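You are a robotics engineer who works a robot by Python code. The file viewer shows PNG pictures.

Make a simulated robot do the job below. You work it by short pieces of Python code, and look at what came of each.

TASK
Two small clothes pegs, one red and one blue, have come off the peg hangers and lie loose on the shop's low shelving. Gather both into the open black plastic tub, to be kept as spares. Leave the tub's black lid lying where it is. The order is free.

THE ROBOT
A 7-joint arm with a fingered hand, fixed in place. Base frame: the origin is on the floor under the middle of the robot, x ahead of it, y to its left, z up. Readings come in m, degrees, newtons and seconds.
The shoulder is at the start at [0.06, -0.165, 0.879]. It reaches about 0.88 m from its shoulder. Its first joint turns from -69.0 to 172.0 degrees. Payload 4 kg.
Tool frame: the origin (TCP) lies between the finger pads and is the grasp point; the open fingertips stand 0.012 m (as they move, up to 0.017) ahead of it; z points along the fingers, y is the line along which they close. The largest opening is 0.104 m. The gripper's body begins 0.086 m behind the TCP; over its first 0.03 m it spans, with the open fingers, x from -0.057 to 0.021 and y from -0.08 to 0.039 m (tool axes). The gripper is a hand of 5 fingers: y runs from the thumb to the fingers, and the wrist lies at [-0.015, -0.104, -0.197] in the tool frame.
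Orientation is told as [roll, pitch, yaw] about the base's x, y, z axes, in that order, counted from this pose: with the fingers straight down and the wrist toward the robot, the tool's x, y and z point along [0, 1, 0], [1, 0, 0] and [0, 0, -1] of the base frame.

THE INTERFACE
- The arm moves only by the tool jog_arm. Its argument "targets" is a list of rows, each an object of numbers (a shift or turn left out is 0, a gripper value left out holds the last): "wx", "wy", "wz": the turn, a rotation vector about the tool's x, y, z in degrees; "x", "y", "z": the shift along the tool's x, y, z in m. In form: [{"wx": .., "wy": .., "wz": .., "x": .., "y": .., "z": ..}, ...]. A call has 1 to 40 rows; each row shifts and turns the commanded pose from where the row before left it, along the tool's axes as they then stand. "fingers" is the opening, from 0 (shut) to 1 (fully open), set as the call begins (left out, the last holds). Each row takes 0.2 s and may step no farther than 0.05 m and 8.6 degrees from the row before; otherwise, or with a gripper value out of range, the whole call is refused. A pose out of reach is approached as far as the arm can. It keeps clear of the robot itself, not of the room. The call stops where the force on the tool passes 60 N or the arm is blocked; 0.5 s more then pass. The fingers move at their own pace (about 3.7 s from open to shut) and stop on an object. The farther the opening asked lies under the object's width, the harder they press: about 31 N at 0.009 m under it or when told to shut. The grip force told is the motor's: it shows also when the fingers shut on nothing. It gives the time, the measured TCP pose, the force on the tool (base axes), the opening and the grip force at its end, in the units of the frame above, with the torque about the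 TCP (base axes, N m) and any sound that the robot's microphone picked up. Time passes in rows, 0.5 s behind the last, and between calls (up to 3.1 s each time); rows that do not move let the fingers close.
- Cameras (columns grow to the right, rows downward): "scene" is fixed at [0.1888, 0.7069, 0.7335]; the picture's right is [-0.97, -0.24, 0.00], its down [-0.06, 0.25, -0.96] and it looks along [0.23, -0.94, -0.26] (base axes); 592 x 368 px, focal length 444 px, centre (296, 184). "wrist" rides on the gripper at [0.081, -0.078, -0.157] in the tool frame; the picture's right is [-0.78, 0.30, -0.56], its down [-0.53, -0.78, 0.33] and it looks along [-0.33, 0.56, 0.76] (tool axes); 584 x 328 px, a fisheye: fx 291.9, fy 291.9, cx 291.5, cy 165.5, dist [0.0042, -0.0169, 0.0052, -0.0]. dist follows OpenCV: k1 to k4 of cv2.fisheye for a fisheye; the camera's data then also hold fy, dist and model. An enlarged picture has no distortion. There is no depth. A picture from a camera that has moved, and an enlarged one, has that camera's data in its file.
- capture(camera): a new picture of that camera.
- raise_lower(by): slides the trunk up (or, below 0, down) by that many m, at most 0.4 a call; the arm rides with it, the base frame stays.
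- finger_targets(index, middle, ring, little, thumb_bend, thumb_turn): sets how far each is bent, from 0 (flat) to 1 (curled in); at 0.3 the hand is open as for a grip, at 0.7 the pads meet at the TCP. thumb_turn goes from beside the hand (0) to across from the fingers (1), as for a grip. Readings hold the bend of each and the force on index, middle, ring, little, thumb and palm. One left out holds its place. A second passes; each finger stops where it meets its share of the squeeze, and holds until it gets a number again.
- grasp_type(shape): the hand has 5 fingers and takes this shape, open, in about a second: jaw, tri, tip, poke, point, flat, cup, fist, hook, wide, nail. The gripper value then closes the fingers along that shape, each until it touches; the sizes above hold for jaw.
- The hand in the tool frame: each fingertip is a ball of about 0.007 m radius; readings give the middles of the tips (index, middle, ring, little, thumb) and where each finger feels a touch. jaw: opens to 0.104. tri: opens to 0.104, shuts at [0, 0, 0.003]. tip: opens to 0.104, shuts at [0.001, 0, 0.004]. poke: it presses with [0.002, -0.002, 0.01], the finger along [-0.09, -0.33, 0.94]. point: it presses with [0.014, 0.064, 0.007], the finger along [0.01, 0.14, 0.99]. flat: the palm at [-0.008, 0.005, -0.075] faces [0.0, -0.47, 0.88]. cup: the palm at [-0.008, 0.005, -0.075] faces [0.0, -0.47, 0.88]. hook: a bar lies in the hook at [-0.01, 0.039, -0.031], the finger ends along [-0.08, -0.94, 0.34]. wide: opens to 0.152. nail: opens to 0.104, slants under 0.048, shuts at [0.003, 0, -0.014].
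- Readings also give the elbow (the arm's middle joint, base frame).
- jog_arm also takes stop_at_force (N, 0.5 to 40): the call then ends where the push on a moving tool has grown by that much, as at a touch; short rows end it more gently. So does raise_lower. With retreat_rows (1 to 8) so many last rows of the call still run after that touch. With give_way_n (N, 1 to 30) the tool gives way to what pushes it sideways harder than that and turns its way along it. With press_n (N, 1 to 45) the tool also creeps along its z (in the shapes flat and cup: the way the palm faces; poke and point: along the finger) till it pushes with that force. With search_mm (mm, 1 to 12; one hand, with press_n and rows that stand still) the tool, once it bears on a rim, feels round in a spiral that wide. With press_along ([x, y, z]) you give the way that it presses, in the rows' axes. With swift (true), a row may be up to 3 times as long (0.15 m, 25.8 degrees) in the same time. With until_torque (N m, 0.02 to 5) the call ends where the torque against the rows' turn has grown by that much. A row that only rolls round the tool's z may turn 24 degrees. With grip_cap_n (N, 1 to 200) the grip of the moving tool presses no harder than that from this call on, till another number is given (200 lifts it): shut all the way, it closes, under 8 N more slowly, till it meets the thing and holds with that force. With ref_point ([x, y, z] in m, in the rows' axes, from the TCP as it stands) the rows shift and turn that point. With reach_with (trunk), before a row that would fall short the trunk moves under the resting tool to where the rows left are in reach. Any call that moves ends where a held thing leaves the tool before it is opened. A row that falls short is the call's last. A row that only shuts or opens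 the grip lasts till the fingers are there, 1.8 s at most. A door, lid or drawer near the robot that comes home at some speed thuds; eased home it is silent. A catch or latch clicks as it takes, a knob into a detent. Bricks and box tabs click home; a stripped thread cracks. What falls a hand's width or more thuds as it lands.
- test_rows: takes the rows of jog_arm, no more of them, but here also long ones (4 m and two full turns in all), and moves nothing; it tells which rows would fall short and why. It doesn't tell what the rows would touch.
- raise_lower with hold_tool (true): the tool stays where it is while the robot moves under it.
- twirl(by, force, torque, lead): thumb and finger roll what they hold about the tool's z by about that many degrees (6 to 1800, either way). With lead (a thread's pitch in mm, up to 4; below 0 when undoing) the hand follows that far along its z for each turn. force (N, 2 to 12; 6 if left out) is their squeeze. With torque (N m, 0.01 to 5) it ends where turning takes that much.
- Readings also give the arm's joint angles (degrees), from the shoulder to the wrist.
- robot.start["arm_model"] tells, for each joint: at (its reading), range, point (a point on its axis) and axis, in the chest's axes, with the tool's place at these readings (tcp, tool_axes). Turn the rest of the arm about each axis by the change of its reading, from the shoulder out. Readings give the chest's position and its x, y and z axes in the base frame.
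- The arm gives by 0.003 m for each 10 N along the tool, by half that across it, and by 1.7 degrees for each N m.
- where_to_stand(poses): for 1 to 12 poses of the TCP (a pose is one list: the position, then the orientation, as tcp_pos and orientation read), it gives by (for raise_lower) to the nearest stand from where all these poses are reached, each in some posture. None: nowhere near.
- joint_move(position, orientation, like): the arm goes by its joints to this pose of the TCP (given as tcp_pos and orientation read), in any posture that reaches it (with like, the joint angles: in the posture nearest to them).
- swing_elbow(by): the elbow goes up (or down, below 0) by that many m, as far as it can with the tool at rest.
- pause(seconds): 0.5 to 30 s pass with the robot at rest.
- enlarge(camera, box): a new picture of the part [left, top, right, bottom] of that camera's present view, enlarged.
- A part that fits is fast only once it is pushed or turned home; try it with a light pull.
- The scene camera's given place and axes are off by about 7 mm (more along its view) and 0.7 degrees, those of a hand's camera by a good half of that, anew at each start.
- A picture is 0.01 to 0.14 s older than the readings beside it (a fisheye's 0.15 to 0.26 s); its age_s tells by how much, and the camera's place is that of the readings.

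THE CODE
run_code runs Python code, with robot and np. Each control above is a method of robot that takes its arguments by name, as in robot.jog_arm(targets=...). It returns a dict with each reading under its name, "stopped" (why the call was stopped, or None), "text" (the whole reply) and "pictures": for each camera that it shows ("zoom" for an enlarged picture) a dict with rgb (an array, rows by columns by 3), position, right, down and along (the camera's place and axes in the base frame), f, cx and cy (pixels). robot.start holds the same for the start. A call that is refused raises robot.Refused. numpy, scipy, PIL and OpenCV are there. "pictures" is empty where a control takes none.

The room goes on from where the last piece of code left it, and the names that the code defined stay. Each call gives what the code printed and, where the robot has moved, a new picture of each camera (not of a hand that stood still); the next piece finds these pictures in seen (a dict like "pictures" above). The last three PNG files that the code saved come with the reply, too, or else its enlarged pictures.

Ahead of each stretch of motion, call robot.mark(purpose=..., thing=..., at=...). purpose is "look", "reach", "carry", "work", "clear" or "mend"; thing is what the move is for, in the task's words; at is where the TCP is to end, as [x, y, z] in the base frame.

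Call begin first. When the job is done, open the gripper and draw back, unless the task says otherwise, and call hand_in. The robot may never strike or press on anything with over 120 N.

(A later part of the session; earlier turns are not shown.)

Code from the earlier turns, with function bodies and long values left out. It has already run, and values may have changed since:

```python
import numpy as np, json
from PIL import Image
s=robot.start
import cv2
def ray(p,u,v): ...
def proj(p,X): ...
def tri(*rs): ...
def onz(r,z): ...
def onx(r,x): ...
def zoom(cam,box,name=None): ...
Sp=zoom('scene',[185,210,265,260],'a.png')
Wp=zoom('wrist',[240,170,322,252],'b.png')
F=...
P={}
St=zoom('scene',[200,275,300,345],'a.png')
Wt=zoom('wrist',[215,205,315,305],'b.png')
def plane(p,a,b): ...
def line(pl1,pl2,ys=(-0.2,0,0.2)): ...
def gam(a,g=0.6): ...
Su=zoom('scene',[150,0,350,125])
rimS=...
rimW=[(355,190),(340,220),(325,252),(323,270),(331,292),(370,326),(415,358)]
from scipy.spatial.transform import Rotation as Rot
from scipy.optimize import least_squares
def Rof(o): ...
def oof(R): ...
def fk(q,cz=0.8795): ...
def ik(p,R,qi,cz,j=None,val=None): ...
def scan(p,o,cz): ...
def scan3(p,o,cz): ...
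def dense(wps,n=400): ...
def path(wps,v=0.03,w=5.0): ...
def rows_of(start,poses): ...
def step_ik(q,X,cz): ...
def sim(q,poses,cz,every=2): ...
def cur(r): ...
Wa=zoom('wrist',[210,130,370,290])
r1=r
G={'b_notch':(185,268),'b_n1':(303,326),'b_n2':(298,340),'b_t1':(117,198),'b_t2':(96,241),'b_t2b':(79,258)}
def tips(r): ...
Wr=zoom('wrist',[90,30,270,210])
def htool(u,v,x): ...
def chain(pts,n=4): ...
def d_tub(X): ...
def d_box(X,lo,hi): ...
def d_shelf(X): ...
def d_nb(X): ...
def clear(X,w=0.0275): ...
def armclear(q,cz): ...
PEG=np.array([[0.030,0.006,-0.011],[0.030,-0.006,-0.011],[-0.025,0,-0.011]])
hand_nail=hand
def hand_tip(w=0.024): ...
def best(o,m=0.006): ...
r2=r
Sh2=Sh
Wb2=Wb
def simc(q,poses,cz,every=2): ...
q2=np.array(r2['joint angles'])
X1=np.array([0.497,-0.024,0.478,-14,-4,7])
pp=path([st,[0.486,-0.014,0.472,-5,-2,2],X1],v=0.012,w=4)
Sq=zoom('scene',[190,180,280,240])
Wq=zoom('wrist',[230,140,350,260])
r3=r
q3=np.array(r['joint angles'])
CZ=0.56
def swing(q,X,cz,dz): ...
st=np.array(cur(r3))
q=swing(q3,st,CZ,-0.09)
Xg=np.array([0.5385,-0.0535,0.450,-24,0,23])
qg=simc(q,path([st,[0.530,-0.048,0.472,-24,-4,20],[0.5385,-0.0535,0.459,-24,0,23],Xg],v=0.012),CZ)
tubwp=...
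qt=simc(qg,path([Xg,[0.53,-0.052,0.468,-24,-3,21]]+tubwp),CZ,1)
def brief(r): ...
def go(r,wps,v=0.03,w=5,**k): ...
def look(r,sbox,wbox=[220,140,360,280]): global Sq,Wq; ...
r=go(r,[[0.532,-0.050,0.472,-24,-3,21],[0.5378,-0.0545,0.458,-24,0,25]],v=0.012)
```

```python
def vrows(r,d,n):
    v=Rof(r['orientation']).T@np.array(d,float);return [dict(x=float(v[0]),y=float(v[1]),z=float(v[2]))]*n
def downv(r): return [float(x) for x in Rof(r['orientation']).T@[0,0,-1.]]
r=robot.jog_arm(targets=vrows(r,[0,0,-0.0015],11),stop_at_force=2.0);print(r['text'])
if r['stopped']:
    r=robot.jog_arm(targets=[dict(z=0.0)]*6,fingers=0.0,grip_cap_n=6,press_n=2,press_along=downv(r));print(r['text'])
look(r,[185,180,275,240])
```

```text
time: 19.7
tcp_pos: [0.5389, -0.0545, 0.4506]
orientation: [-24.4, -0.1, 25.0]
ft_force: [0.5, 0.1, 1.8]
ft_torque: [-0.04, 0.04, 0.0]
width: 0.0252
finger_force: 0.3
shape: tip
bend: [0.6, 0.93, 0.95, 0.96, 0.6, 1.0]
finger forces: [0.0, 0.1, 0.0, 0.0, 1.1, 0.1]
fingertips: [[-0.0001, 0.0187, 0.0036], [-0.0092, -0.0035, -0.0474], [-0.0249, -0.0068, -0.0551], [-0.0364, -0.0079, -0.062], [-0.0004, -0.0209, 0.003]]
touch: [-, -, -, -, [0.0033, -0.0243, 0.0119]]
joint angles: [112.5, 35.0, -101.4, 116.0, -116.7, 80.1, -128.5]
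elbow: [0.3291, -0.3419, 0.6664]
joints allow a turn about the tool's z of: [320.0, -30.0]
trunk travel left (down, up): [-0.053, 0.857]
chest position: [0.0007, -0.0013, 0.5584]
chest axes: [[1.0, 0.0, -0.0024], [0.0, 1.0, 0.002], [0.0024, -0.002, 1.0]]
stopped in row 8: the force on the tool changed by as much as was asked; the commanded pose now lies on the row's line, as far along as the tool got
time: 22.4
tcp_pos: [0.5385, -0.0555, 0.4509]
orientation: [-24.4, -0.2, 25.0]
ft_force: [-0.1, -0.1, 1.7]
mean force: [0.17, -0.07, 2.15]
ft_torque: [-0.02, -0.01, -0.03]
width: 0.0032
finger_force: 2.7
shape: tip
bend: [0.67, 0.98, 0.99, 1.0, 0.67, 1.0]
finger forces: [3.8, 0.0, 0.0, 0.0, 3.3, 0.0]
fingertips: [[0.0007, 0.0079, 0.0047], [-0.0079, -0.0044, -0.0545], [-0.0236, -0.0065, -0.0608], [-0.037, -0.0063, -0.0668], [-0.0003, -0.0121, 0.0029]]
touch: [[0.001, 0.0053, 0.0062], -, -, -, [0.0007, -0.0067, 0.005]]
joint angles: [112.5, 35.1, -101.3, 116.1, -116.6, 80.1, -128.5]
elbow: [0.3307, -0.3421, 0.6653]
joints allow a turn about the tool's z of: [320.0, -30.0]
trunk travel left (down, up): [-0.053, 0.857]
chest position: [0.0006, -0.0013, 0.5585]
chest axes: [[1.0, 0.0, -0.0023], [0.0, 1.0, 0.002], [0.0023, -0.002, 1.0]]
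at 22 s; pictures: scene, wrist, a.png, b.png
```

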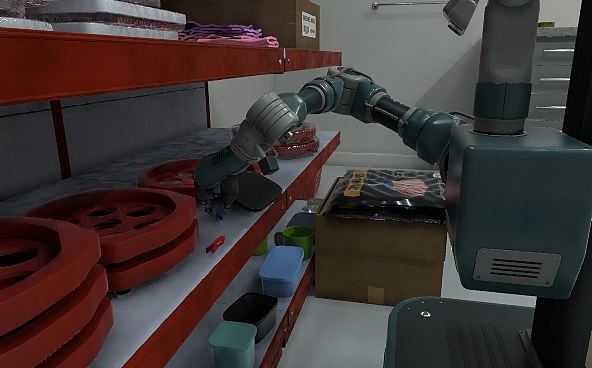

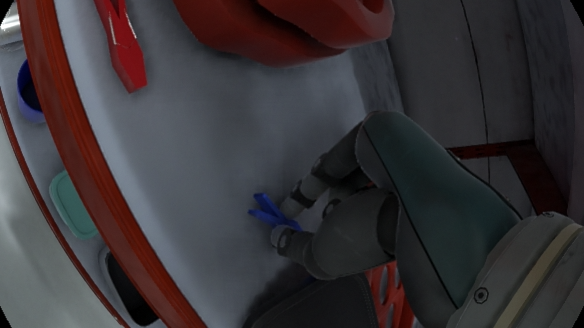

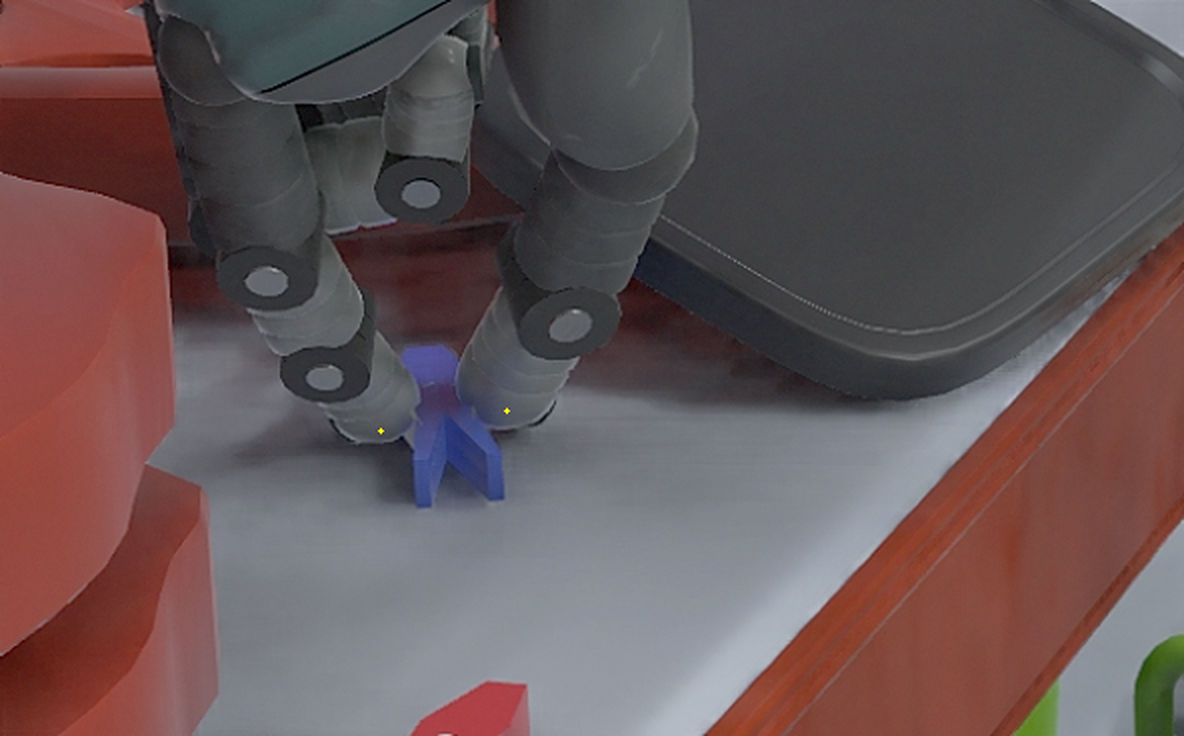

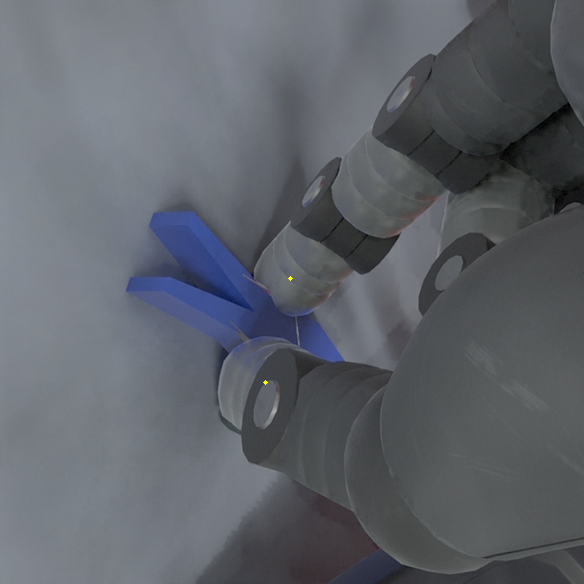

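```python
robot.mark(purpose='carry',thing='blue clothes peg',at=[0.516,-0.157,0.16])
r=robot.jog_arm(targets=vrows(r,[0,0,0.004],1)+vrows(r,[0,0,0.007],1)+vrows(r,[-0.003,0,0.007],1));print(r['text'])
look(r,[185,170,275,230])
```

```text
time: 23.5
tcp_pos: [0.5357, -0.0558, 0.4682]
orientation: [-24.5, -0.2, 24.9]
ft_force: [0.4, 0.7, -0.8]
ft_torque: [-0.03, 0.03, 0.0]
width: 0.0002
finger_force: 0.1
shape: tip
bend: [0.69, 0.94, 0.96, 0.97, 0.69, 1.0]
finger forces: [0.0, 0.0, 0.1, 0.1, 0.0, 0.0]
fingertips: [[0.0021, 0.0048, 0.0042], [-0.0076, -0.0039, -0.049], [-0.0236, -0.0065, -0.0574], [-0.0365, -0.0077, -0.0627], [0.0001, -0.0088, 0.0027]]
joint angles: [114.1, 35.3, -100.0, 116.0, -114.4, 81.2, -129.7]
elbow: [0.3244, -0.3474, 0.6734]
joints allow a turn about the tool's z of: [320.0, -30.0]
trunk travel left (down, up): [-0.053, 0.857]
chest position: [0.0007, -0.0013, 0.5584]
chest axes: [[1.0, 0.0, -0.0025], [0.0, 1.0, 0.002], [0.0025, -0.002, 1.0]]
stopped in row 3: the held thing left the tool; the commanded pose is now the measured one
at 23 s; pictures: scene, wrist, a.png, b.png
```

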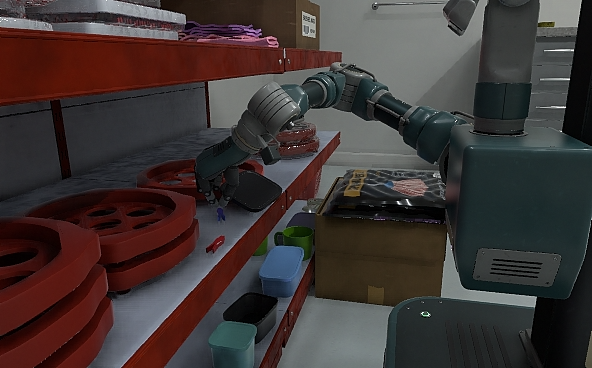

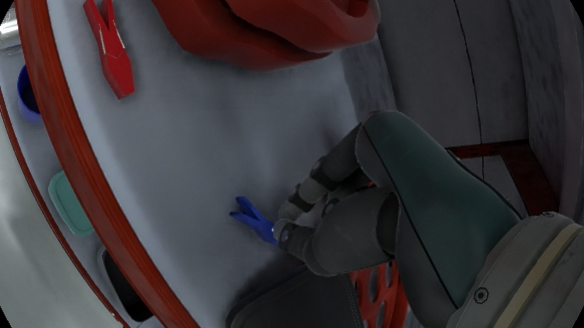

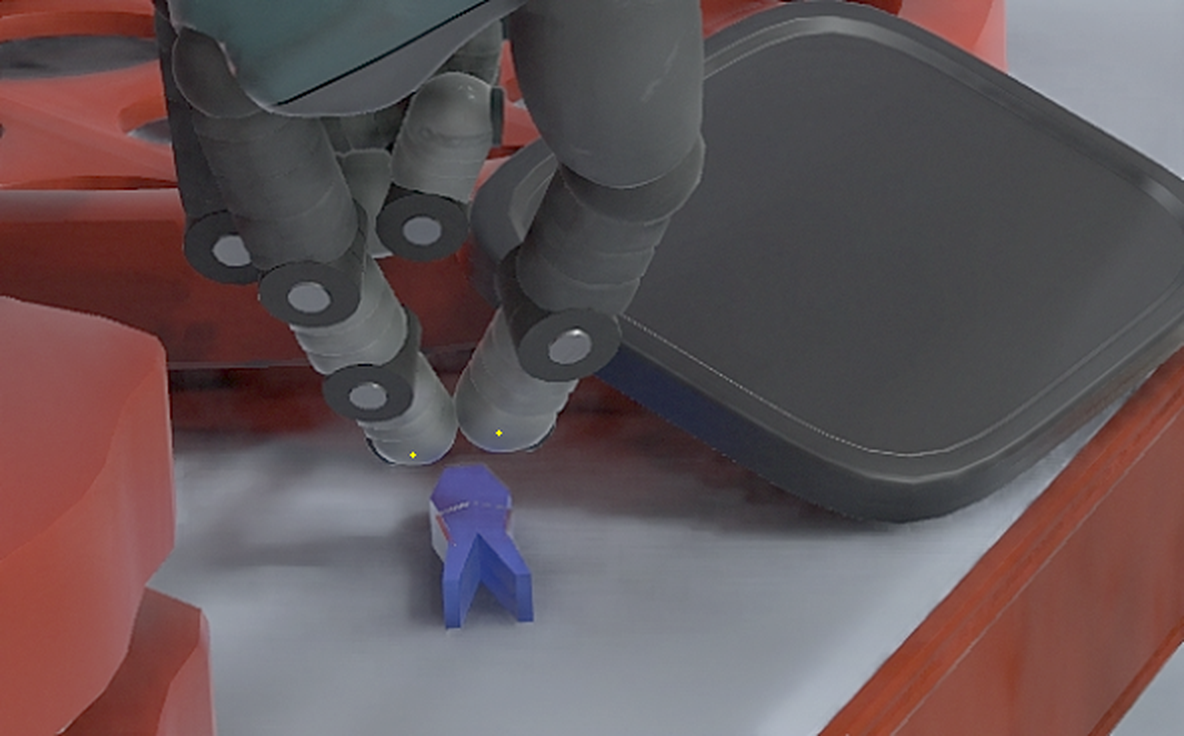

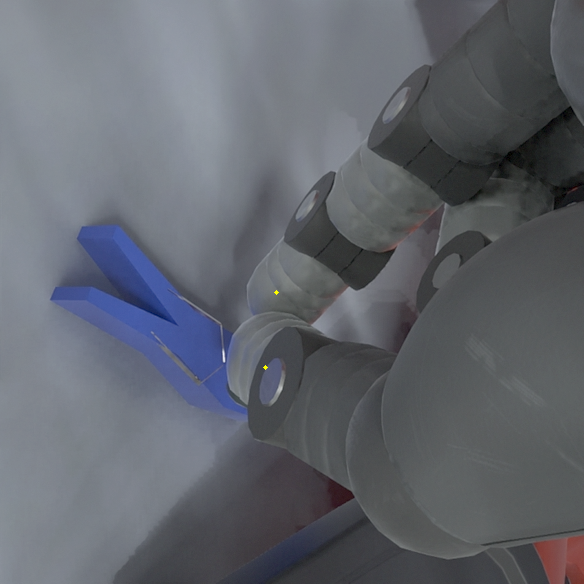

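```python
r4=r
for k,(a,b) in dict(t1=((451,580),(118,229)),t2=((524,574),(90,292)),notch=((478,535),(178,324)),spring=((470,506),(225,362)),w2=((511,495),(207,386))).items():
    print(k,tri(ray(Sq,a[0]/2,a[1]/2),ray(Wq,*b)),onz(ray(Wq,*b),0.447))
W4=seen['wrist']
Wl=zoom('wrist',[210,210,400,328]);Image.fromarray(gam(Wl['rgb'],0.5)).save('b.png')
# lid's near lower edge in the scene picture, drawn into the wrist picture for several depths
a=gam(Wl['rgb'],0.5).copy()
for (u,v) in [(890,520),(800,495),(620,395),(475,270)]:
    o,d=ray(Sq,u/2,v/2)
    for y in (-0.09,-0.10,-0.11,-0.12,-0.13,-0.14):
        X=o+d*(y-o[1])/d[1]-[0,0,0.004];c=proj(Wl,X).astype(int);cv2.circle(a,tuple(c),2,(255,255,0) if y!=-0.10 else (255,0,0),-1)
Image.fromarray(a).resize((a.shape[1]*2,a.shape[0]*2)).save('b.png')
```

```text
t1 (array([ 0.5234, -0.03  ,  0.4515]), [0.00043273145849203985, 0.00043273145849201443]) [ 0.527  -0.0323  0.447 ]
t2 (array([ 0.5132, -0.0351,  0.4515]), [0.000687852548548641, 0.0006878525485485506]) [ 0.5161 -0.0375  0.447 ]
notch (array([ 0.5283, -0.052 ,  0.451 ]), [0.0005513245863617036, 0.0005513245863616028]) [ 0.5314 -0.0546  0.447 ]
spring (array([ 0.5355, -0.0655,  0.4509]), [0.000500929356505924, 0.0005009293565058996]) [ 0.5387 -0.0684  0.447 ]
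w2 (array([ 0.5272, -0.0638,  0.4536]), [0.0010160905123885184, 0.001016090512388453]) [ 0.5322 -0.0688  0.447 ]
at 23 s; pictures: b.png
```

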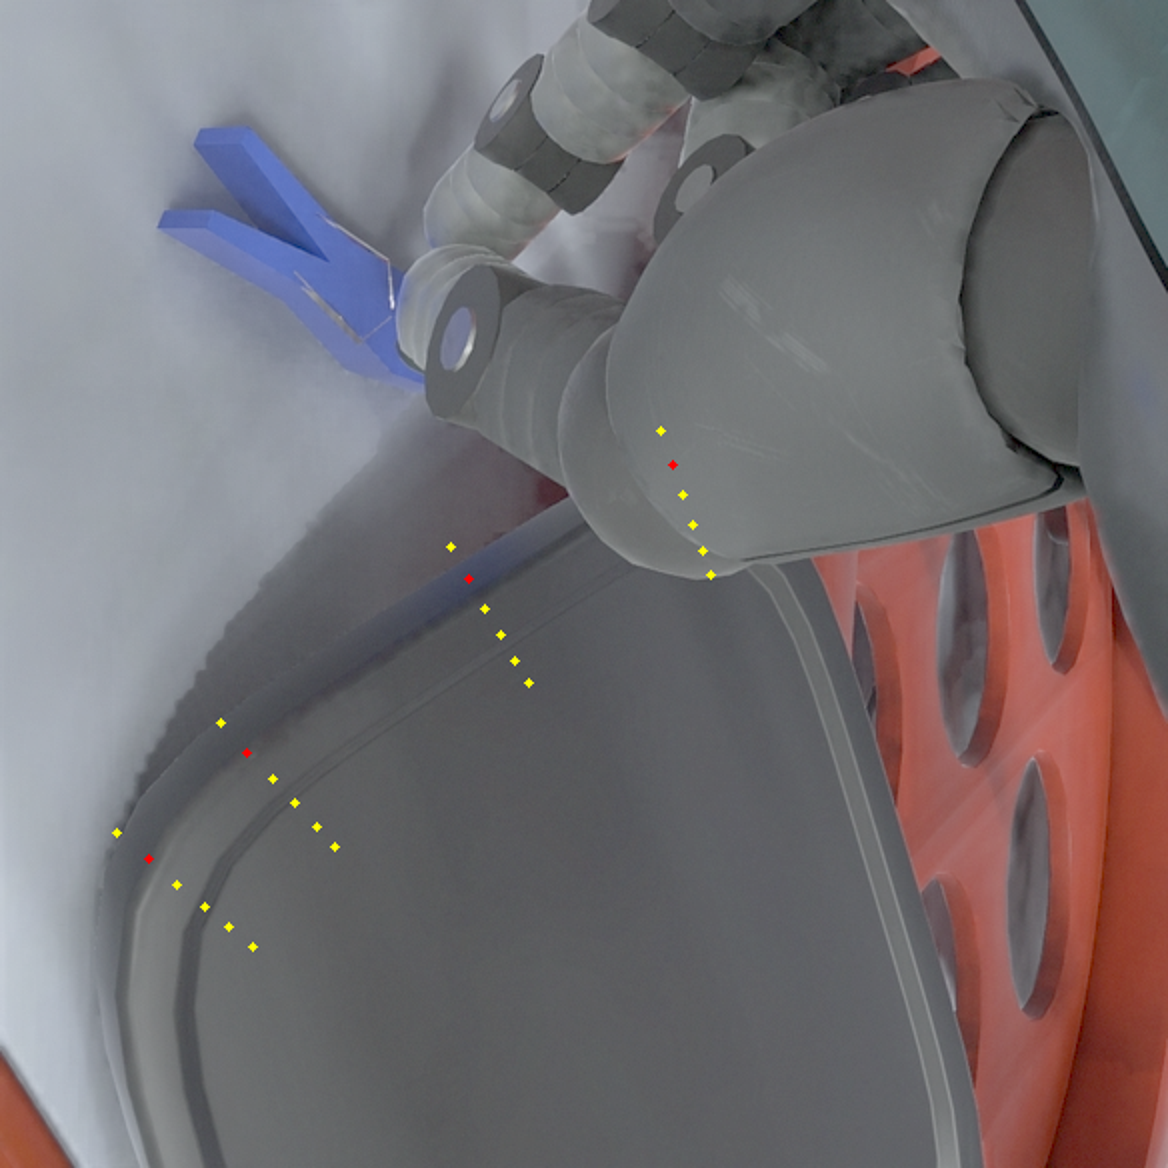

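```python
Sq4,Wq4=Sq,Wq
Sh1=zoom('scene',[190,125,310,205])
def adj(p,x,wrist):
    C=np.array([p['right'],p['down'],p['along']]).T;C2=C@Rot.from_rotvec(x[3:6]).as_matrix()
    d=dict(p);d.update(position=p['position']+C@x[:3],right=C2[:,0],down=C2[:,1],along=C2[:,2]);return d
known=[(Su,0,tips(s)[4],(503,277)),(Su,0,tips(s)[0],(243,277)),(Sh1,0,tips(r1)[0],(210.5,325)),(Sh1,0,tips(r1)[4],(311,326.5)),(Sh2,0,tips(r2)[0],(205.5,263.5)),(Sh2,0,tips(r2)[4],(283.5,267.5)),(Sq4,0,tips(r4)[0],(207.5,212.5)),(Sq4,0,tips(r4)[4],(250.5,203)),
 (Wa,1,tips(r1)[0],(359,192)),(Wa,1,tips(r1)[4],(297,400)),(Wb2,1,tips(r2)[0],(312,230))]
feat=[]
for k,b in {'r_notch':(286,386),'r_n1':(401,444),'r_n2':(391,461),'r_t1':(227,326),'r_t2':(201,356)}.items(): feat.append((P[k],[(Sp,0,F[k][0]),(Wp,1,F[k][1]),(Wr,1,b)],0.4468))
for k in ('b_notch','b_n1','b_n2','b_t1','b_t2'): feat.append((P[k],[(Sp,0,F[k][0]),(Wp,1,F[k][1]),(Wa,1,G[k])],0.4468))
for a,b in (((451,580),(118,229)),((524,574),(90,292)),((478,535),(178,324)),((470,506),(225,362))): feat.append((np.array([0.53,-0.05,0.45]),[(Sq4,0,(a[0]/2,a[1]/2)),(Wq4,1,b)],0.4468))
def rs(p,w,X,uv,x):
    pc=adj(p,x[6*w:6*w+6],w);return (proj(pc,X)-uv)/p['f']*np.linalg.norm(X-p['position'])
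def fun(x):
    e=[x[:3]/0.005,x[3:6]/0.008,x[6:9]/0.0025,x[9:12]/0.005]
    for p,w,X,uv in known:e.append(rs(p,w,X,uv,x)/0.001)
    for i,(X0,ob,z) in enumerate(feat):
        X=x[12+3*i:15+3*i];e.append([(X[2]-z)/0.002])
        for p,w,uv in ob:e.append(rs(p,w,X,uv,x)/0.001)
    return np.concatenate(e)
res=least_squares(fun,np.r_[np.zeros(12),np.concatenate([f[0] for f in feat])]);XC=res.x[:12]
print(XC,np.sqrt(np.mean(res.fun**2)));FP=res.x[12:].reshape(-1,3);print(FP)
cs=lambda p:adj(p,XC[:6],0);cw=lambda p:adj(p,XC[6:],1)
# lid: lower near edge as seen in both
plw=[(118,835),(150,790),(230,720),(350,630),(460,562),(565,497)]
def cut(rS,pw,poly):
    o,d=rS;best=None
    A=np.array(chain(poly,30))/2
    for t in np.arange(0.8,1.1,0.0005):
        e=np.linalg.norm(A-proj(pw,o+t*d),axis=1).min()
        if best is None or e<best[0]:best=(e,o+t*d)
    return best
for (u,v) in [(890,520),(800,495),(700,440),(620,395)]: print(cut(ray(cs(Sq4),u/2,v/2),cw(Wl),plw))
for (u,v) in [(530,340),(480,290),(472,235),(490,175)]:
    o,d=ray(cs(Sq4),u/2,v/2);print([o+d*(y-o[1])/d[1] for y in (-0.105,-0.115,-0.125)])
```

```text
[ 0.0028 -0.0013 -0.0056 -0.0074 -0.0016  0.0055 -0.0008  0.0003  0.0014
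 -0.0015 -0.0041  0.0014] 0.4250251886136224
[[ 0.4789  0.0879  0.4468]
 [ 0.4819  0.0539  0.4466]
 [ 0.4759  0.0538  0.4466]
 [ 0.4847  0.1089  0.4468]
 [ 0.4734  0.1087  0.4467]
 [ 0.4797 -0.0026  0.4465]
 [ 0.4823 -0.0364  0.4468]
 [ 0.4772 -0.0363  0.447 ]
 [ 0.4853  0.0186  0.4467]
 [ 0.4739  0.0185  0.4467]
 [ 0.5251 -0.0318  0.4465]
 [ 0.5149 -0.0371  0.4463]
 [ 0.53   -0.0541  0.4459]
 [ 0.5373 -0.0677  0.4458]]
(np.float64(0.41838401295251815), array([ 0.473 , -0.0902,  0.4403]))
(np.float64(0.1943961421959061), array([ 0.4887, -0.0906,  0.4433]))
(np.float64(0.8158259077033028), array([ 0.5061, -0.0912,  0.4513]))
(np.float64(0.3970503895178141), array([ 0.5213, -0.0944,  0.457 ]))
[array([ 0.5415, -0.105 ,  0.4619]), array([ 0.5459, -0.115 ,  0.4586]), array([ 0.5503, -0.125 ,  0.4552])]
[array([ 0.5501, -0.105 ,  0.4702]), array([ 0.5546, -0.115 ,  0.4669]), array([ 0.5591, -0.125 ,  0.4637])]
[array([ 0.551 , -0.105 ,  0.4798]), array([ 0.5555, -0.115 ,  0.4766]), array([ 0.56  , -0.125 ,  0.4735])]
[array([ 0.5472, -0.105 ,  0.4905]), array([ 0.5516, -0.115 ,  0.4875]), array([ 0.5561, -0.125 ,  0.4845])]
at 23 s; pictures: 052_zoom.png
```

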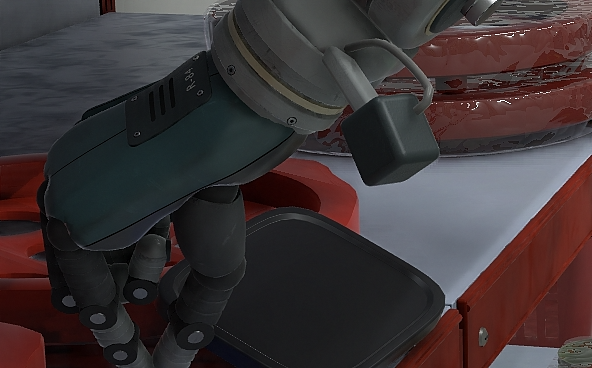

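```python
low=np.array([(0.462,-0.10,0.44),(0.473,-0.0902,0.4403),(0.4887,-0.0906,0.4433),(0.5213,-0.094,0.457),(0.538,-0.097,0.465),(0.551,-0.107,0.469),(0.559,-0.125,0.472)])
LID=np.vstack([chain(low,12),chain(low+[-0.0035,0,0.0085],12),chain(low+[-0.005,-0.012,0.0095],12)])
def d_shelf(X): return np.minimum(d_box(X,[0.445,-2,0.387],[1,2,0.4387]),d_box(X,[0.445,-2,0.706],[1,2,0.765]))
hand=hand_nail;PEG[:,2]=-0.009
def lidclr(X,w=0.022):
    H=hand(w);Pw=np.array(X[:3])+H[:,:3]@Rof(X[3:]).T;D=np.linalg.norm(Pw[:,None]-LID[None],axis=2).min(1)-H[:,3];return np.round([D[:40].min(),D[40:].min()],4)
def nailpose(g,o,h=0):
    R=Rof(o);p=np.array([g[0],g[1],0.4387+0.009+h])-R@[0.0025,-0.0004,-0.0142];return np.r_[p,o]
q4=np.array(r4['joint angles'])
for o in ([0,0,27],[0,0,20],[-5,0,24],[-8,0,24],[-8,0,20],[-12,0,24]):
    X=nailpose((0.5318,-0.0572),o);print(X,lidclr(X))
Xh=nailpose((0.5318,-0.0572),[-7,0,23],0.009)
_=simc(q4,path([cur(r4),[0.529,-0.055,0.456,-20,-2,22],Xh],v=0.004,w=2),CZ)
# fully open fingertips here
print(np.array(cur(r4)[:3])+np.array([[0,-0.059,0.003],[0,0.058,0.003]])@Rof(cur(r4)[3:]).T)
```

```text
[ 0.5333 -0.0592  0.4335  0.      0.     27.    ] [0.0046 0.0064]
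[ 0.533  -0.0594  0.4335  0.      0.     20.    ] [0.0007 0.0106]
[ 0.5337 -0.0604  0.4338 -5.      0.     24.    ] [0.0061 0.0086]
[ 0.534  -0.0611  0.434  -8.      0.     24.    ] [0.0083 0.0089]
[ 0.5337 -0.0612  0.434  -8.      0.     20.    ] [0.0069 0.0114]
[  0.5344  -0.062    0.4343 -12.       0.      24.    ] [0.0114 0.0094]
[ 0.535 -0.056  0.467] [-24.  -0.  25.] [ 114.   36. -100.  116. -115.   81. -129.] el [ 0.325 -0.347  0.673] clr [0.282 0.014 0.263] 0.024
[ 0.531 -0.055  0.462] [-23.  -1.  23.] [ 113.   36. -100.  117. -116.   81. -126.] el [ 0.324 -0.349  0.669] clr [0.277 0.02  0.258] 0.03
[ 0.529 -0.055  0.455] [-20.  -2.  22.] [ 112.   38. -100.  118. -116.   79. -124.] el [ 0.322 -0.357  0.662] clr [0.27  0.022 0.251] 0.034
[ 0.529 -0.056  0.45 ] [-16.  -2.  22.] [ 111.   40.  -99.  118. -115.   77. -125.] el [ 0.317 -0.366  0.654] clr [0.265 0.017 0.247] 0.033
[ 0.53  -0.058  0.447] [-12.  -1.  22.] [ 109.   42.  -98.  117. -113.   74. -126.] el [ 0.313 -0.376  0.647] clr [0.262 0.014 0.243] 0.031
[ 0.532 -0.06   0.444] [-9. -1. 23.] [ 108.   43.  -97.  116. -110.   71. -128.] el [ 0.308 -0.384  0.641] clr [0.26  0.011 0.241] 0.028
[ 0.534 -0.061  0.443] [-7.  0. 23.] [ 108.   44.  -97.  115. -109.   70. -129.] el [ 0.306 -0.387  0.637] clr [0.259 0.01  0.24 ] 0.026
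[[ 0.4827 -0.0818  0.4653]
 [ 0.5888 -0.0325  0.4657]]
at 23 s; pictures: none, as the robot has not moved
```

```python
Xg=nailpose((0.5318,-0.0572),[-7,0,24])
robot.mark(purpose='mend',thing='blue clothes peg',at=[float(v) for v in Xg[:3]])
r=robot.grasp_type(shape='nail');brief(r)
st=np.array(cur(r));mid=np.array([0.531,-0.054,0.463,-21,-1,23]);Xh=Xg+[0,0,0.008,0,0,0]
pp=np.vstack([np.linspace(st,mid,12)[1:],path([mid,[0.531,-0.057,0.451,-15,-1,23.5],Xh],v=0.006,w=3)])
r=robot.jog_arm(targets=rows_of(st,pp),fingers=0.22);print(r['text'])
look(r,[185,180,275,240])
```

```text
None [0.5359, -0.0557, 0.4681, -24.5, -0.2, 24.9] q [114.1, 35.3, -100.0, 115.9, -114.4, 81.2, -129.7] el [0.326, -0.3441, 0.6731] F [-0.5, -0.1, -0.2] w 0.094 0.1 [0.0, 0.1, 0.0, 0.0, 0.1, 0.0]
time: 28.5
tcp_pos: [0.5336, -0.0588, 0.4432]
orientation: [-7.1, 0.1, 23.8]
ft_force: [0.2, 0.2, 1.2]
ft_torque: [0.0, -0.04, 0.0]
width: 0.0231
finger_force: 0.1
shape: nail
bend: [0.71, 0.93, 0.95, 0.96, 0.5, 1.0]
finger forces: [0.0, 0.0, 0.0, 0.1, 0.0, 0.1]
fingertips: [[0.0019, 0.0195, -0.014], [-0.0082, -0.004, -0.0466], [-0.025, -0.0067, -0.0551], [-0.036, -0.008, -0.0607], [0.0019, -0.02, -0.016]]
joint angles: [107.8, 44.0, -96.4, 114.9, -108.4, 70.2, -130.2]
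elbow: [0.3079, -0.3901, 0.6336]
joints allow a turn about the tool's z of: [330.0, -20.0]
trunk travel left (down, up): [-0.053, 0.857]
chest position: [0.0007, -0.0015, 0.5585]
chest axes: [[1.0, 0.0, -0.0025], [0.0, 1.0, 0.0023], [0.0025, -0.0023, 1.0]]
at 29 s; pictures: scene, wrist, a.png, b.png
```

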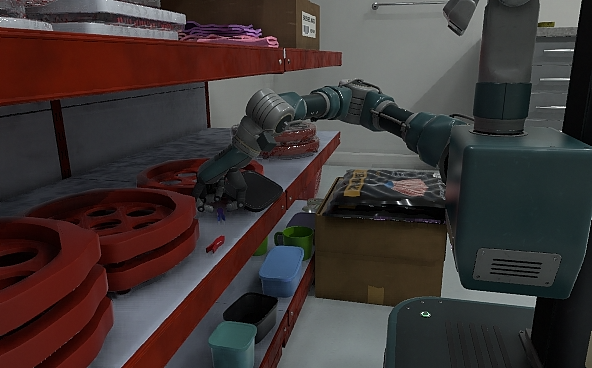

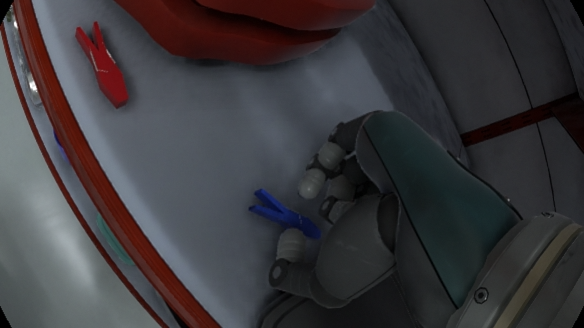

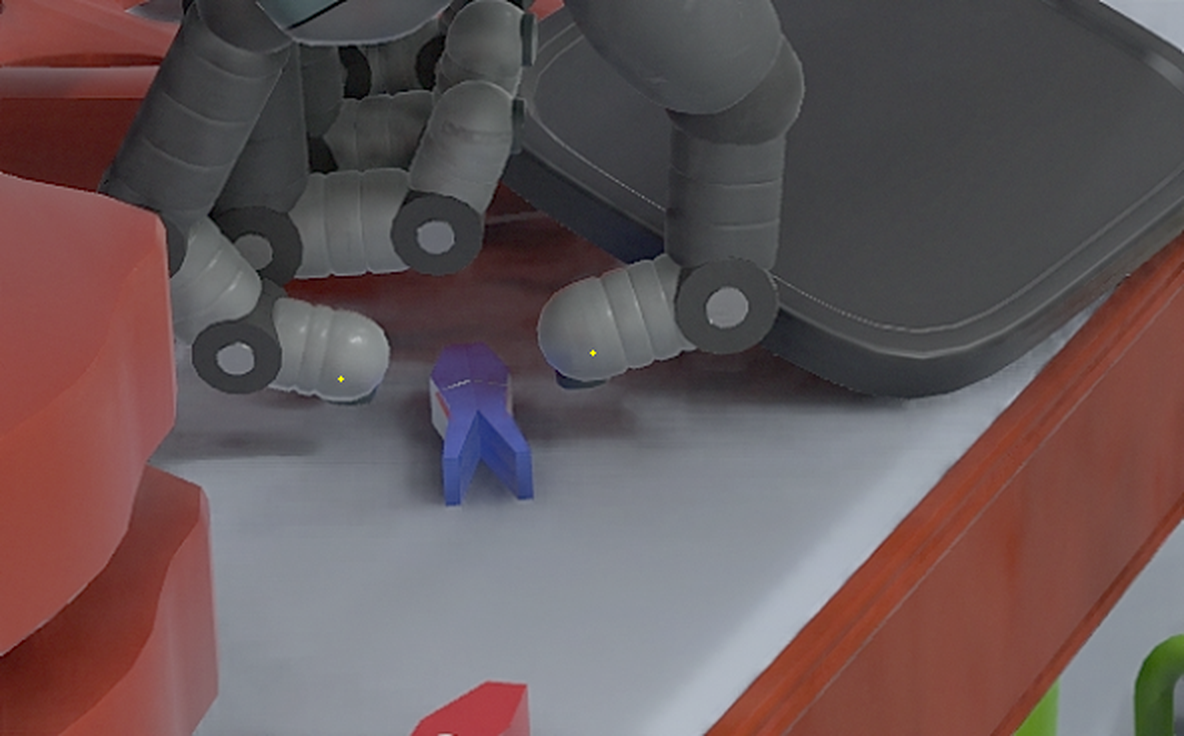

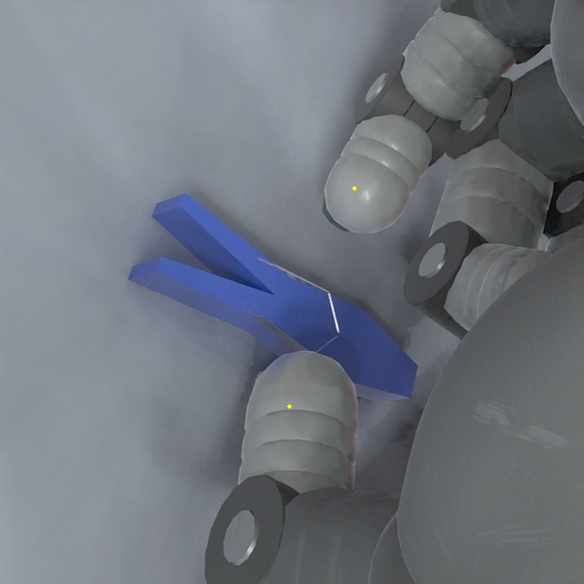

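```python
r=robot.jog_arm(targets=vrows(r,[0,0,-0.002],2)+[dict(z=0.0)]*4,press_n=3,press_along=downv(r));brief(r);print(r.get('touch'),r.get('mean force'))
r=robot.jog_arm(targets=[dict(z=0.0)]*6,fingers=0.0,grip_cap_n=5,press_n=3,press_along=downv(r));print(r['text'])
look(r,[185,180,275,240])
```

```text
None [0.5344, -0.0607, 0.4314, -7.1, 0.0, 23.8] q [106.7, 44.1, -96.9, 115.3, -109.9, 69.4, -129.5] el [0.3068, -0.3864, 0.628] F [-0.7, 0.6, 2.7] w 0.0234 0.1 [2.2, 0.0, 0.0, 0.0, 0.1, 0.0]
[[0.0062, 0.0141, -0.0069], None, None, None, None] [0.08, -0.01, 0.81]
time: 32.6
tcp_pos: [0.5341, -0.0606, 0.4316]
orientation: [-7.1, 0.0, 23.9]
ft_force: [-0.8, -1.6, 4.0]
mean force: [-0.06, 0.0, 2.5]
ft_torque: [0.04, -0.02, 0.02]
width: 0.006
finger_force: 4.6
shape: nail
bend: [0.75, 1.0, 1.0, 1.0, 0.5, 1.0]
finger forces: [8.4, 0.0, 0.0, 0.0, 5.3, 0.0]
fingertips: [[0.0036, 0.0076, -0.0142], [-0.0077, -0.0033, -0.0572], [-0.0247, -0.0061, -0.0629], [-0.0378, -0.0065, -0.0697], [0.0023, -0.0132, -0.0154]]
touch: [[0.0028, 0.0062, -0.0092], -, -, -, [0.001, -0.0072, -0.0106]]
joint angles: [106.7, 44.2, -96.8, 115.4, -110.0, 69.4, -129.5]
elbow: [0.3096, -0.3915, 0.6292]
joints allow a turn about the tool's z of: [320.0, -30.0]
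trunk travel left (down, up): [-0.053, 0.857]
chest position: [0.0004, -0.0015, 0.5585]
chest axes: [[1.0, -0.0001, -0.0021], [0.0001, 1.0, 0.0024], [0.0021, -0.0024, 1.0]]
at 33 s; pictures: scene, wrist, a.png, b.png
```

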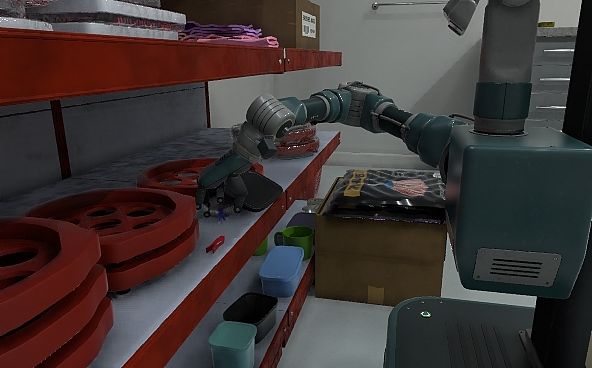

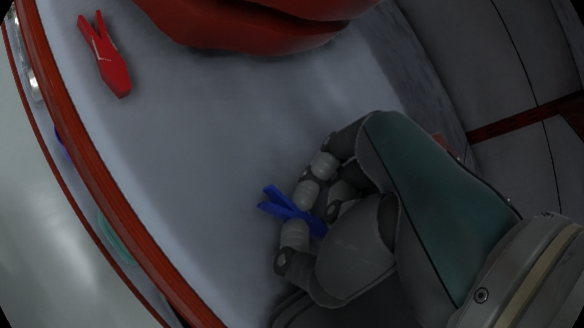

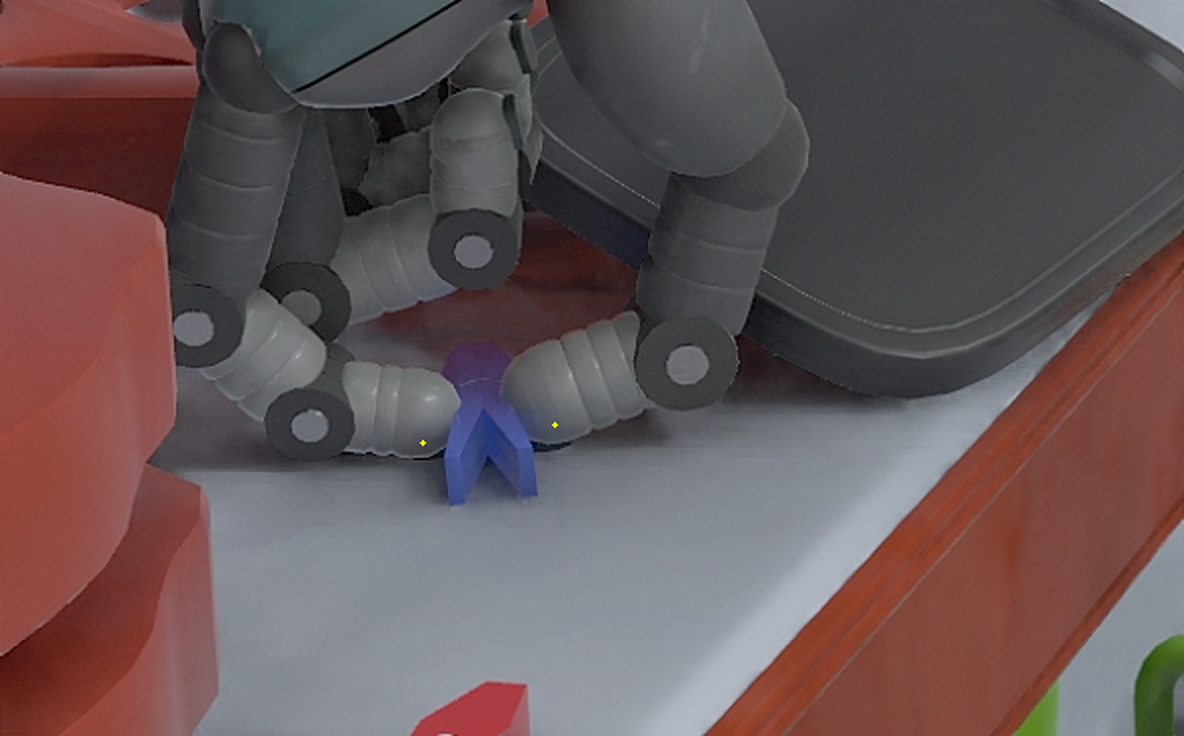

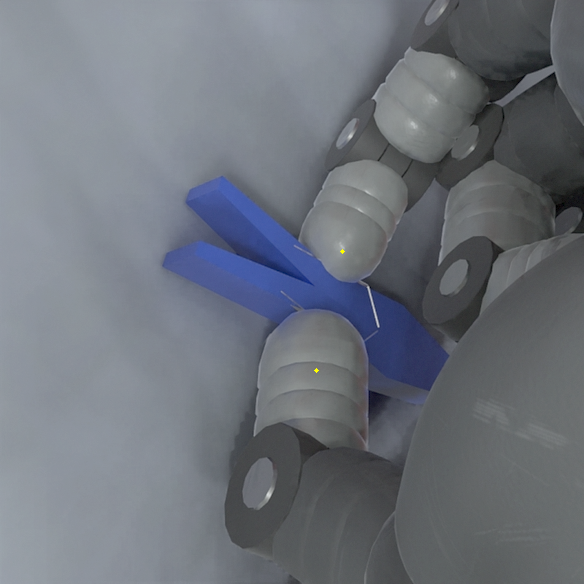

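```python
robot.mark(purpose='carry',thing='blue clothes peg',at=[0.516,-0.16,0.17])
r=robot.jog_arm(targets=vrows(r,[0,0,0.004],1)+vrows(r,[0,0,0.007],1)+vrows(r,[-0.003,0.002,0.007],1));print(r['text'])
look(r,[185,170,275,230])
```

```text
time: 33.6
tcp_pos: [0.5312, -0.0595, 0.4483]
orientation: [-7.1, 0.1, 24.0]
ft_force: [-0.2, 0.2, -0.2]
ft_torque: [0.0, 0.01, 0.01]
width: 0.0053
finger_force: 2.8
shape: nail
bend: [0.75, 0.98, 0.99, 1.0, 0.5, 1.0]
finger forces: [2.5, 0.0, 0.1, 0.1, 2.3, 0.0]
fingertips: [[0.0036, 0.0076, -0.0142], [-0.0083, -0.0039, -0.0536], [-0.0253, -0.0057, -0.062], [-0.0363, -0.0077, -0.0665], [0.0023, -0.0132, -0.0154]]
touch: [[0.0017, 0.0029, -0.0113], -, -, -, [0.0007, -0.0075, -0.0119]]
joint angles: [108.3, 44.0, -95.6, 115.2, -107.6, 71.0, -130.2]
elbow: [0.3039, -0.3894, 0.6393]
joints allow a turn about the tool's z of: [330.0, -30.0]
trunk travel left (down, up): [-0.053, 0.857]
chest position: [0.0007, -0.0015, 0.5584]
chest axes: [[1.0, 0.0001, -0.0025], [-0.0001, 1.0, 0.0023], [0.0025, -0.0023, 1.0]]
at 34 s; pictures: scene, wrist, a.png, b.png
```

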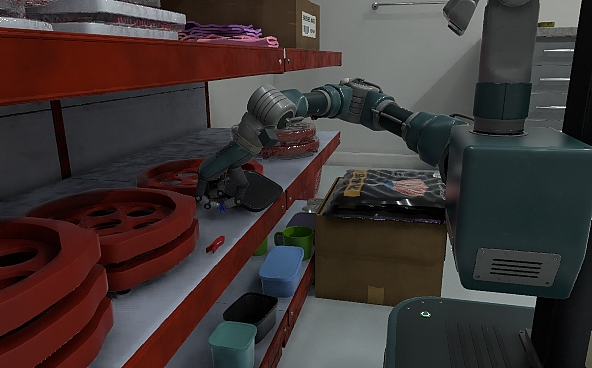

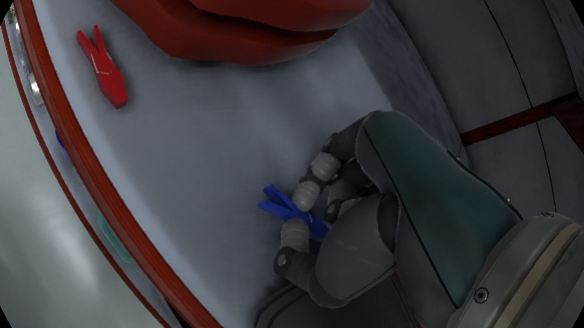

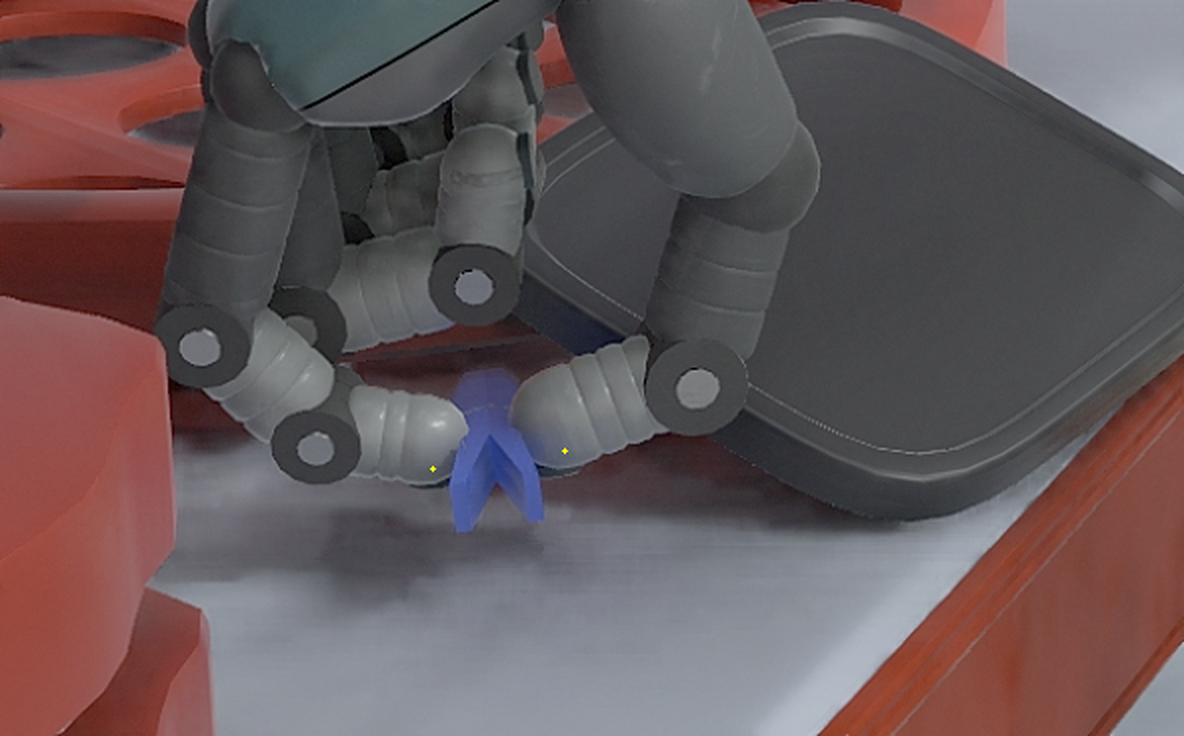

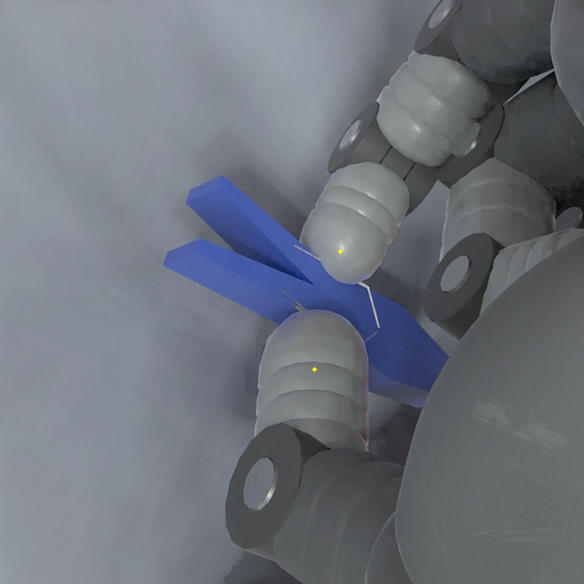

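```python
r5=r;q5=np.array(r['joint angles'])
def sd_rr(X,c,yaw,hx,hy,rc):
    a=np.radians(yaw);u=(X[:,:2]-c)@np.array([[np.cos(a),-np.sin(a)],[np.sin(a),np.cos(a)]]);qv=np.abs(u)-[hx-rc,hy-rc]
    return np.linalg.norm(np.maximum(qv,0),axis=1)+np.minimum(qv.max(1),0)-rc
def fittub(obs):
    rays=[ray(p,*q) for p,L in obs for q in L]
    f=lambda x:sd_rr(np.array([onz(a,x[6]) for a in rays]),x[:2],*x[2:6])
    res=least_squares(f,[0.509,-0.153,-9,0.047,0.061,0.02,0.19],x_scale=[1,1,1000,1,1,1,1]);x=res.x;print(x,np.abs(res.fun).max())
    return dict(c=x[:2],yaw=x[2],hx=x[3],hy=x[4],rc=x[5],z=x[6])
TUB=fittub([(cs(St),rimS),(cw(Wt),rimW)])
def hand_nail(w=0.0275):
    d=(0.0275-w)/2
    H=chain([(0.008,0.029,-0.081,0.012),(0.008,0.051-d*.8,-0.040,0.009),(0.004,0.039-d,-0.018,0.0075),(0.002,0.021-d,-0.0135,0.007)])
    H+=chain([(-0.01,0.029,-0.081,0.012),(-0.008,0.034,-0.031,0.009),(-0.009,0.007,-0.031,0.008),(-0.009,-0.0035,-0.047,0.007)])
    H+=chain([(-0.028,0.026,-0.083,0.012),(-0.027,0.027,-0.039,0.009),(-0.026,0.002,-0.039,0.008)])
    H+=chain([(-0.046,0.02,-0.085,0.012),(-0.045,0.021,-0.047,0.009),(-0.04,0.0,-0.047,0.008)])
    H+=chain([(0.003,-0.024,-0.09,0.016),(0.003,-0.046,-0.056,0.011),(0.003,-0.042+d*.9,-0.022,0.0095),(0.002,-0.0217+d,-0.015,0.008)])
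    H+=chain([(-0.015,0.005,-0.095,0.02),(-0.015,-0.045,-0.125,0.036),(-0.015,-0.075,-0.16,0.036),(-0.015,-0.104,-0.197,0.05)])
    H+=[np.array((0.081,-0.078,-0.157,0.025))]
    return np.array(H)
hand=hand_nail
def best(o,m=0.005):
    R=Rof(o);H=hand(0.018);O=H[:,:3]@R.T;b=None
    for x in np.arange(0.495,0.536,0.003):
      for y in np.arange(-0.18,-0.125,0.004):
        if (d_tub(np.array([x,y,0.17])+PEG@R.T)[1]>-0.012).any(): continue
        z=0.21 if b is None else b[2]-0.002
        while z>0.118:
            Pw=O+[x,y,z]
            if (d_tub(Pw)[0]-H[:,3]).min()<m: break
            b=np.array([x,y,z]);z-=0.002
    return b
for yaw in (-40,-50,-60,-70):
  for lean in (12,18,24):
   for side in (0,-10):
    R=Rot.from_euler('x',side,degrees=True).as_matrix()@Rot.from_euler('y',-lean,degrees=True).as_matrix()@Rof([0,0,yaw]);o=oof(R)
    p=best(o)
    q,c=ik(p,R,qt,0.56,2,-122)
    print(yaw,lean,side,np.round(o),p,'peg z',np.round((p+PEG@R.T)[:,2].mean(),3),np.round(clear(np.r_[p,o],0.018),3),np.round(q),np.round(armclear(q,0.56),3))
```

```text
[  0.51    -0.1531 -10.2      0.0482   0.0626   0.0242   0.1826] 0.001348684688160219
-40 12 0 [  8.  -9. -41.] [ 0.513 -0.176  0.164] peg z 0.174 [0.005 0.028 0.048] [  81.   43. -122.  114. -157.   83.  -43.] 0.032
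-40 12 -10 [ -0. -16. -39.] [ 0.516 -0.172  0.164] peg z 0.173 [0.005 0.034 0.056] [  80.   36. -122.  110. -156.   93.  -46.] 0.028
-40 18 0 [ 12. -14. -41.] [ 0.516 -0.18   0.164] peg z 0.175 [0.005 0.048 0.043] [  78.   44. -122.  114. -165.   85.  -39.] 0.049
-40 18 -10 [  4. -20. -39.] [ 0.522 -0.176  0.166] peg z 0.175 [0.005 0.051 0.056] [  77.   37. -122.  111. -164.   94.  -44.] 0.04
-40 24 0 [ 16. -18. -43.] [ 0.522 -0.18   0.166] peg z 0.177 [0.005 0.056 0.043] [  76.   44. -122.  114. -173.   88.  -35.] 0.06
-40 24 -10 [  8. -25. -40.] [ 0.528 -0.172  0.166] peg z 0.176 [0.005 0.069 0.051] [  75.   37. -122.  110. -171.   96.  -41.] 0.049
-50 12 0 [  9.  -8. -51.] [ 0.516 -0.156  0.156] peg z 0.167 [0.005 0.022 0.043] [  81.   36. -122.  109. -149.   87.  -33.] 0.018
-50 12 -10 [  3. -15. -49.] [ 0.516 -0.172  0.158] peg z 0.167 [0.005 0.032 0.049] [  80.   33. -122.  107. -150.   96.  -38.] 0.019
-50 18 0 [ 14. -11. -51.] [ 0.522 -0.148  0.158] peg z 0.169 [0.006 0.038 0.035] [  79.   34. -122.  110. -155.   90.  -29.] 0.028
-50 18 -10 [  7. -19. -50.] [ 0.519 -0.18   0.162] peg z 0.172 [0.006 0.048 0.054] [  78.   35. -122.  109. -158.   98.  -35.] 0.033
-50 24 0 [ 19. -15. -53.] [ 0.525 -0.152  0.16 ] peg z 0.172 [0.005 0.054 0.039] [  77.   35. -122.  110. -163.   93.  -25.] 0.04
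-50 24 -10 [ 12. -23. -50.] [ 0.525 -0.172  0.164] peg z 0.174 [0.006 0.065 0.047] [  75.   34. -122.  109. -165.  100.  -31.] 0.04
-60 12 0 [ 10.  -6. -61.] [ 0.516 -0.152  0.148] peg z 0.159 [0.005 0.019 0.035] [  81.   32. -122.  105. -142.   89.  -25.] 0.007
-60 12 -10 [  5. -15. -60.] [ 0.516 -0.164  0.148] peg z 0.158 [0.005 0.034 0.031] [  79.   28. -122.  102. -143.   98.  -29.] 0.007
-60 18 0 [ 16.  -9. -61.] [ 0.522 -0.148  0.146] peg z 0.158 [0.005 0.037 0.031] [  79.   31. -122.  106. -148.   92.  -21.] 0.018
-60 18 -10 [ 11. -18. -60.] [ 0.522 -0.164  0.15 ] peg z 0.16 [0.005 0.048 0.029] [  77.   29. -122.  103. -150.  100.  -25.] 0.018
-60 24 0 [ 21. -12. -62.] [ 0.525 -0.152  0.152] peg z 0.164 [0.006 0.051 0.035] [  77.   32. -122.  107. -155.   94.  -17.] 0.03
-60 24 -10 [ 16. -21. -61.] [ 0.525 -0.16   0.158] peg z 0.169 [0.005 0.06  0.028] [  76.   29. -122.  105. -156.  103.  -22.] 0.027
-70 12 0 [ 11.  -4. -70.] [ 0.519 -0.156  0.15 ] peg z 0.161 [0.005 0.007 0.036] [  83.   30. -122.  102. -134.   90.  -19.] -0.009
-70 12 -10 [  8. -13. -70.] [ 0.519 -0.16   0.15 ] peg z 0.16 [0.006 0.025 0.026] [  80.   25. -122.   98. -135.   99.  -21.] -0.008
-70 18 0 [ 17.  -6. -71.] [ 0.519 -0.16   0.16 ] peg z 0.172 [0.005 0.015 0.04 ] [  82.   32. -122.  106. -140.   93.  -14.] 0.006
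-70 18 -10 [ 14. -16. -70.] [ 0.519 -0.168  0.158] peg z 0.169 [0.006 0.033 0.033] [  79.   28. -122.  102. -142.  102.  -17.] 0.007
-70 24 0 [ 23.  -8. -72.] [ 0.522 -0.16   0.166] peg z 0.179 [0.006 0.028 0.04 ] [  80.   32. -122.  108. -147.   95.   -9.] 0.018
-70 24 -10 [ 19. -17. -71.] [ 0.522 -0.164  0.164] peg z 0.176 [0.005 0.045 0.032] [  78.   28. -122.  104. -148.  104.  -13.] 0.018
at 34 s; pictures: none, as the robot has not moved
```

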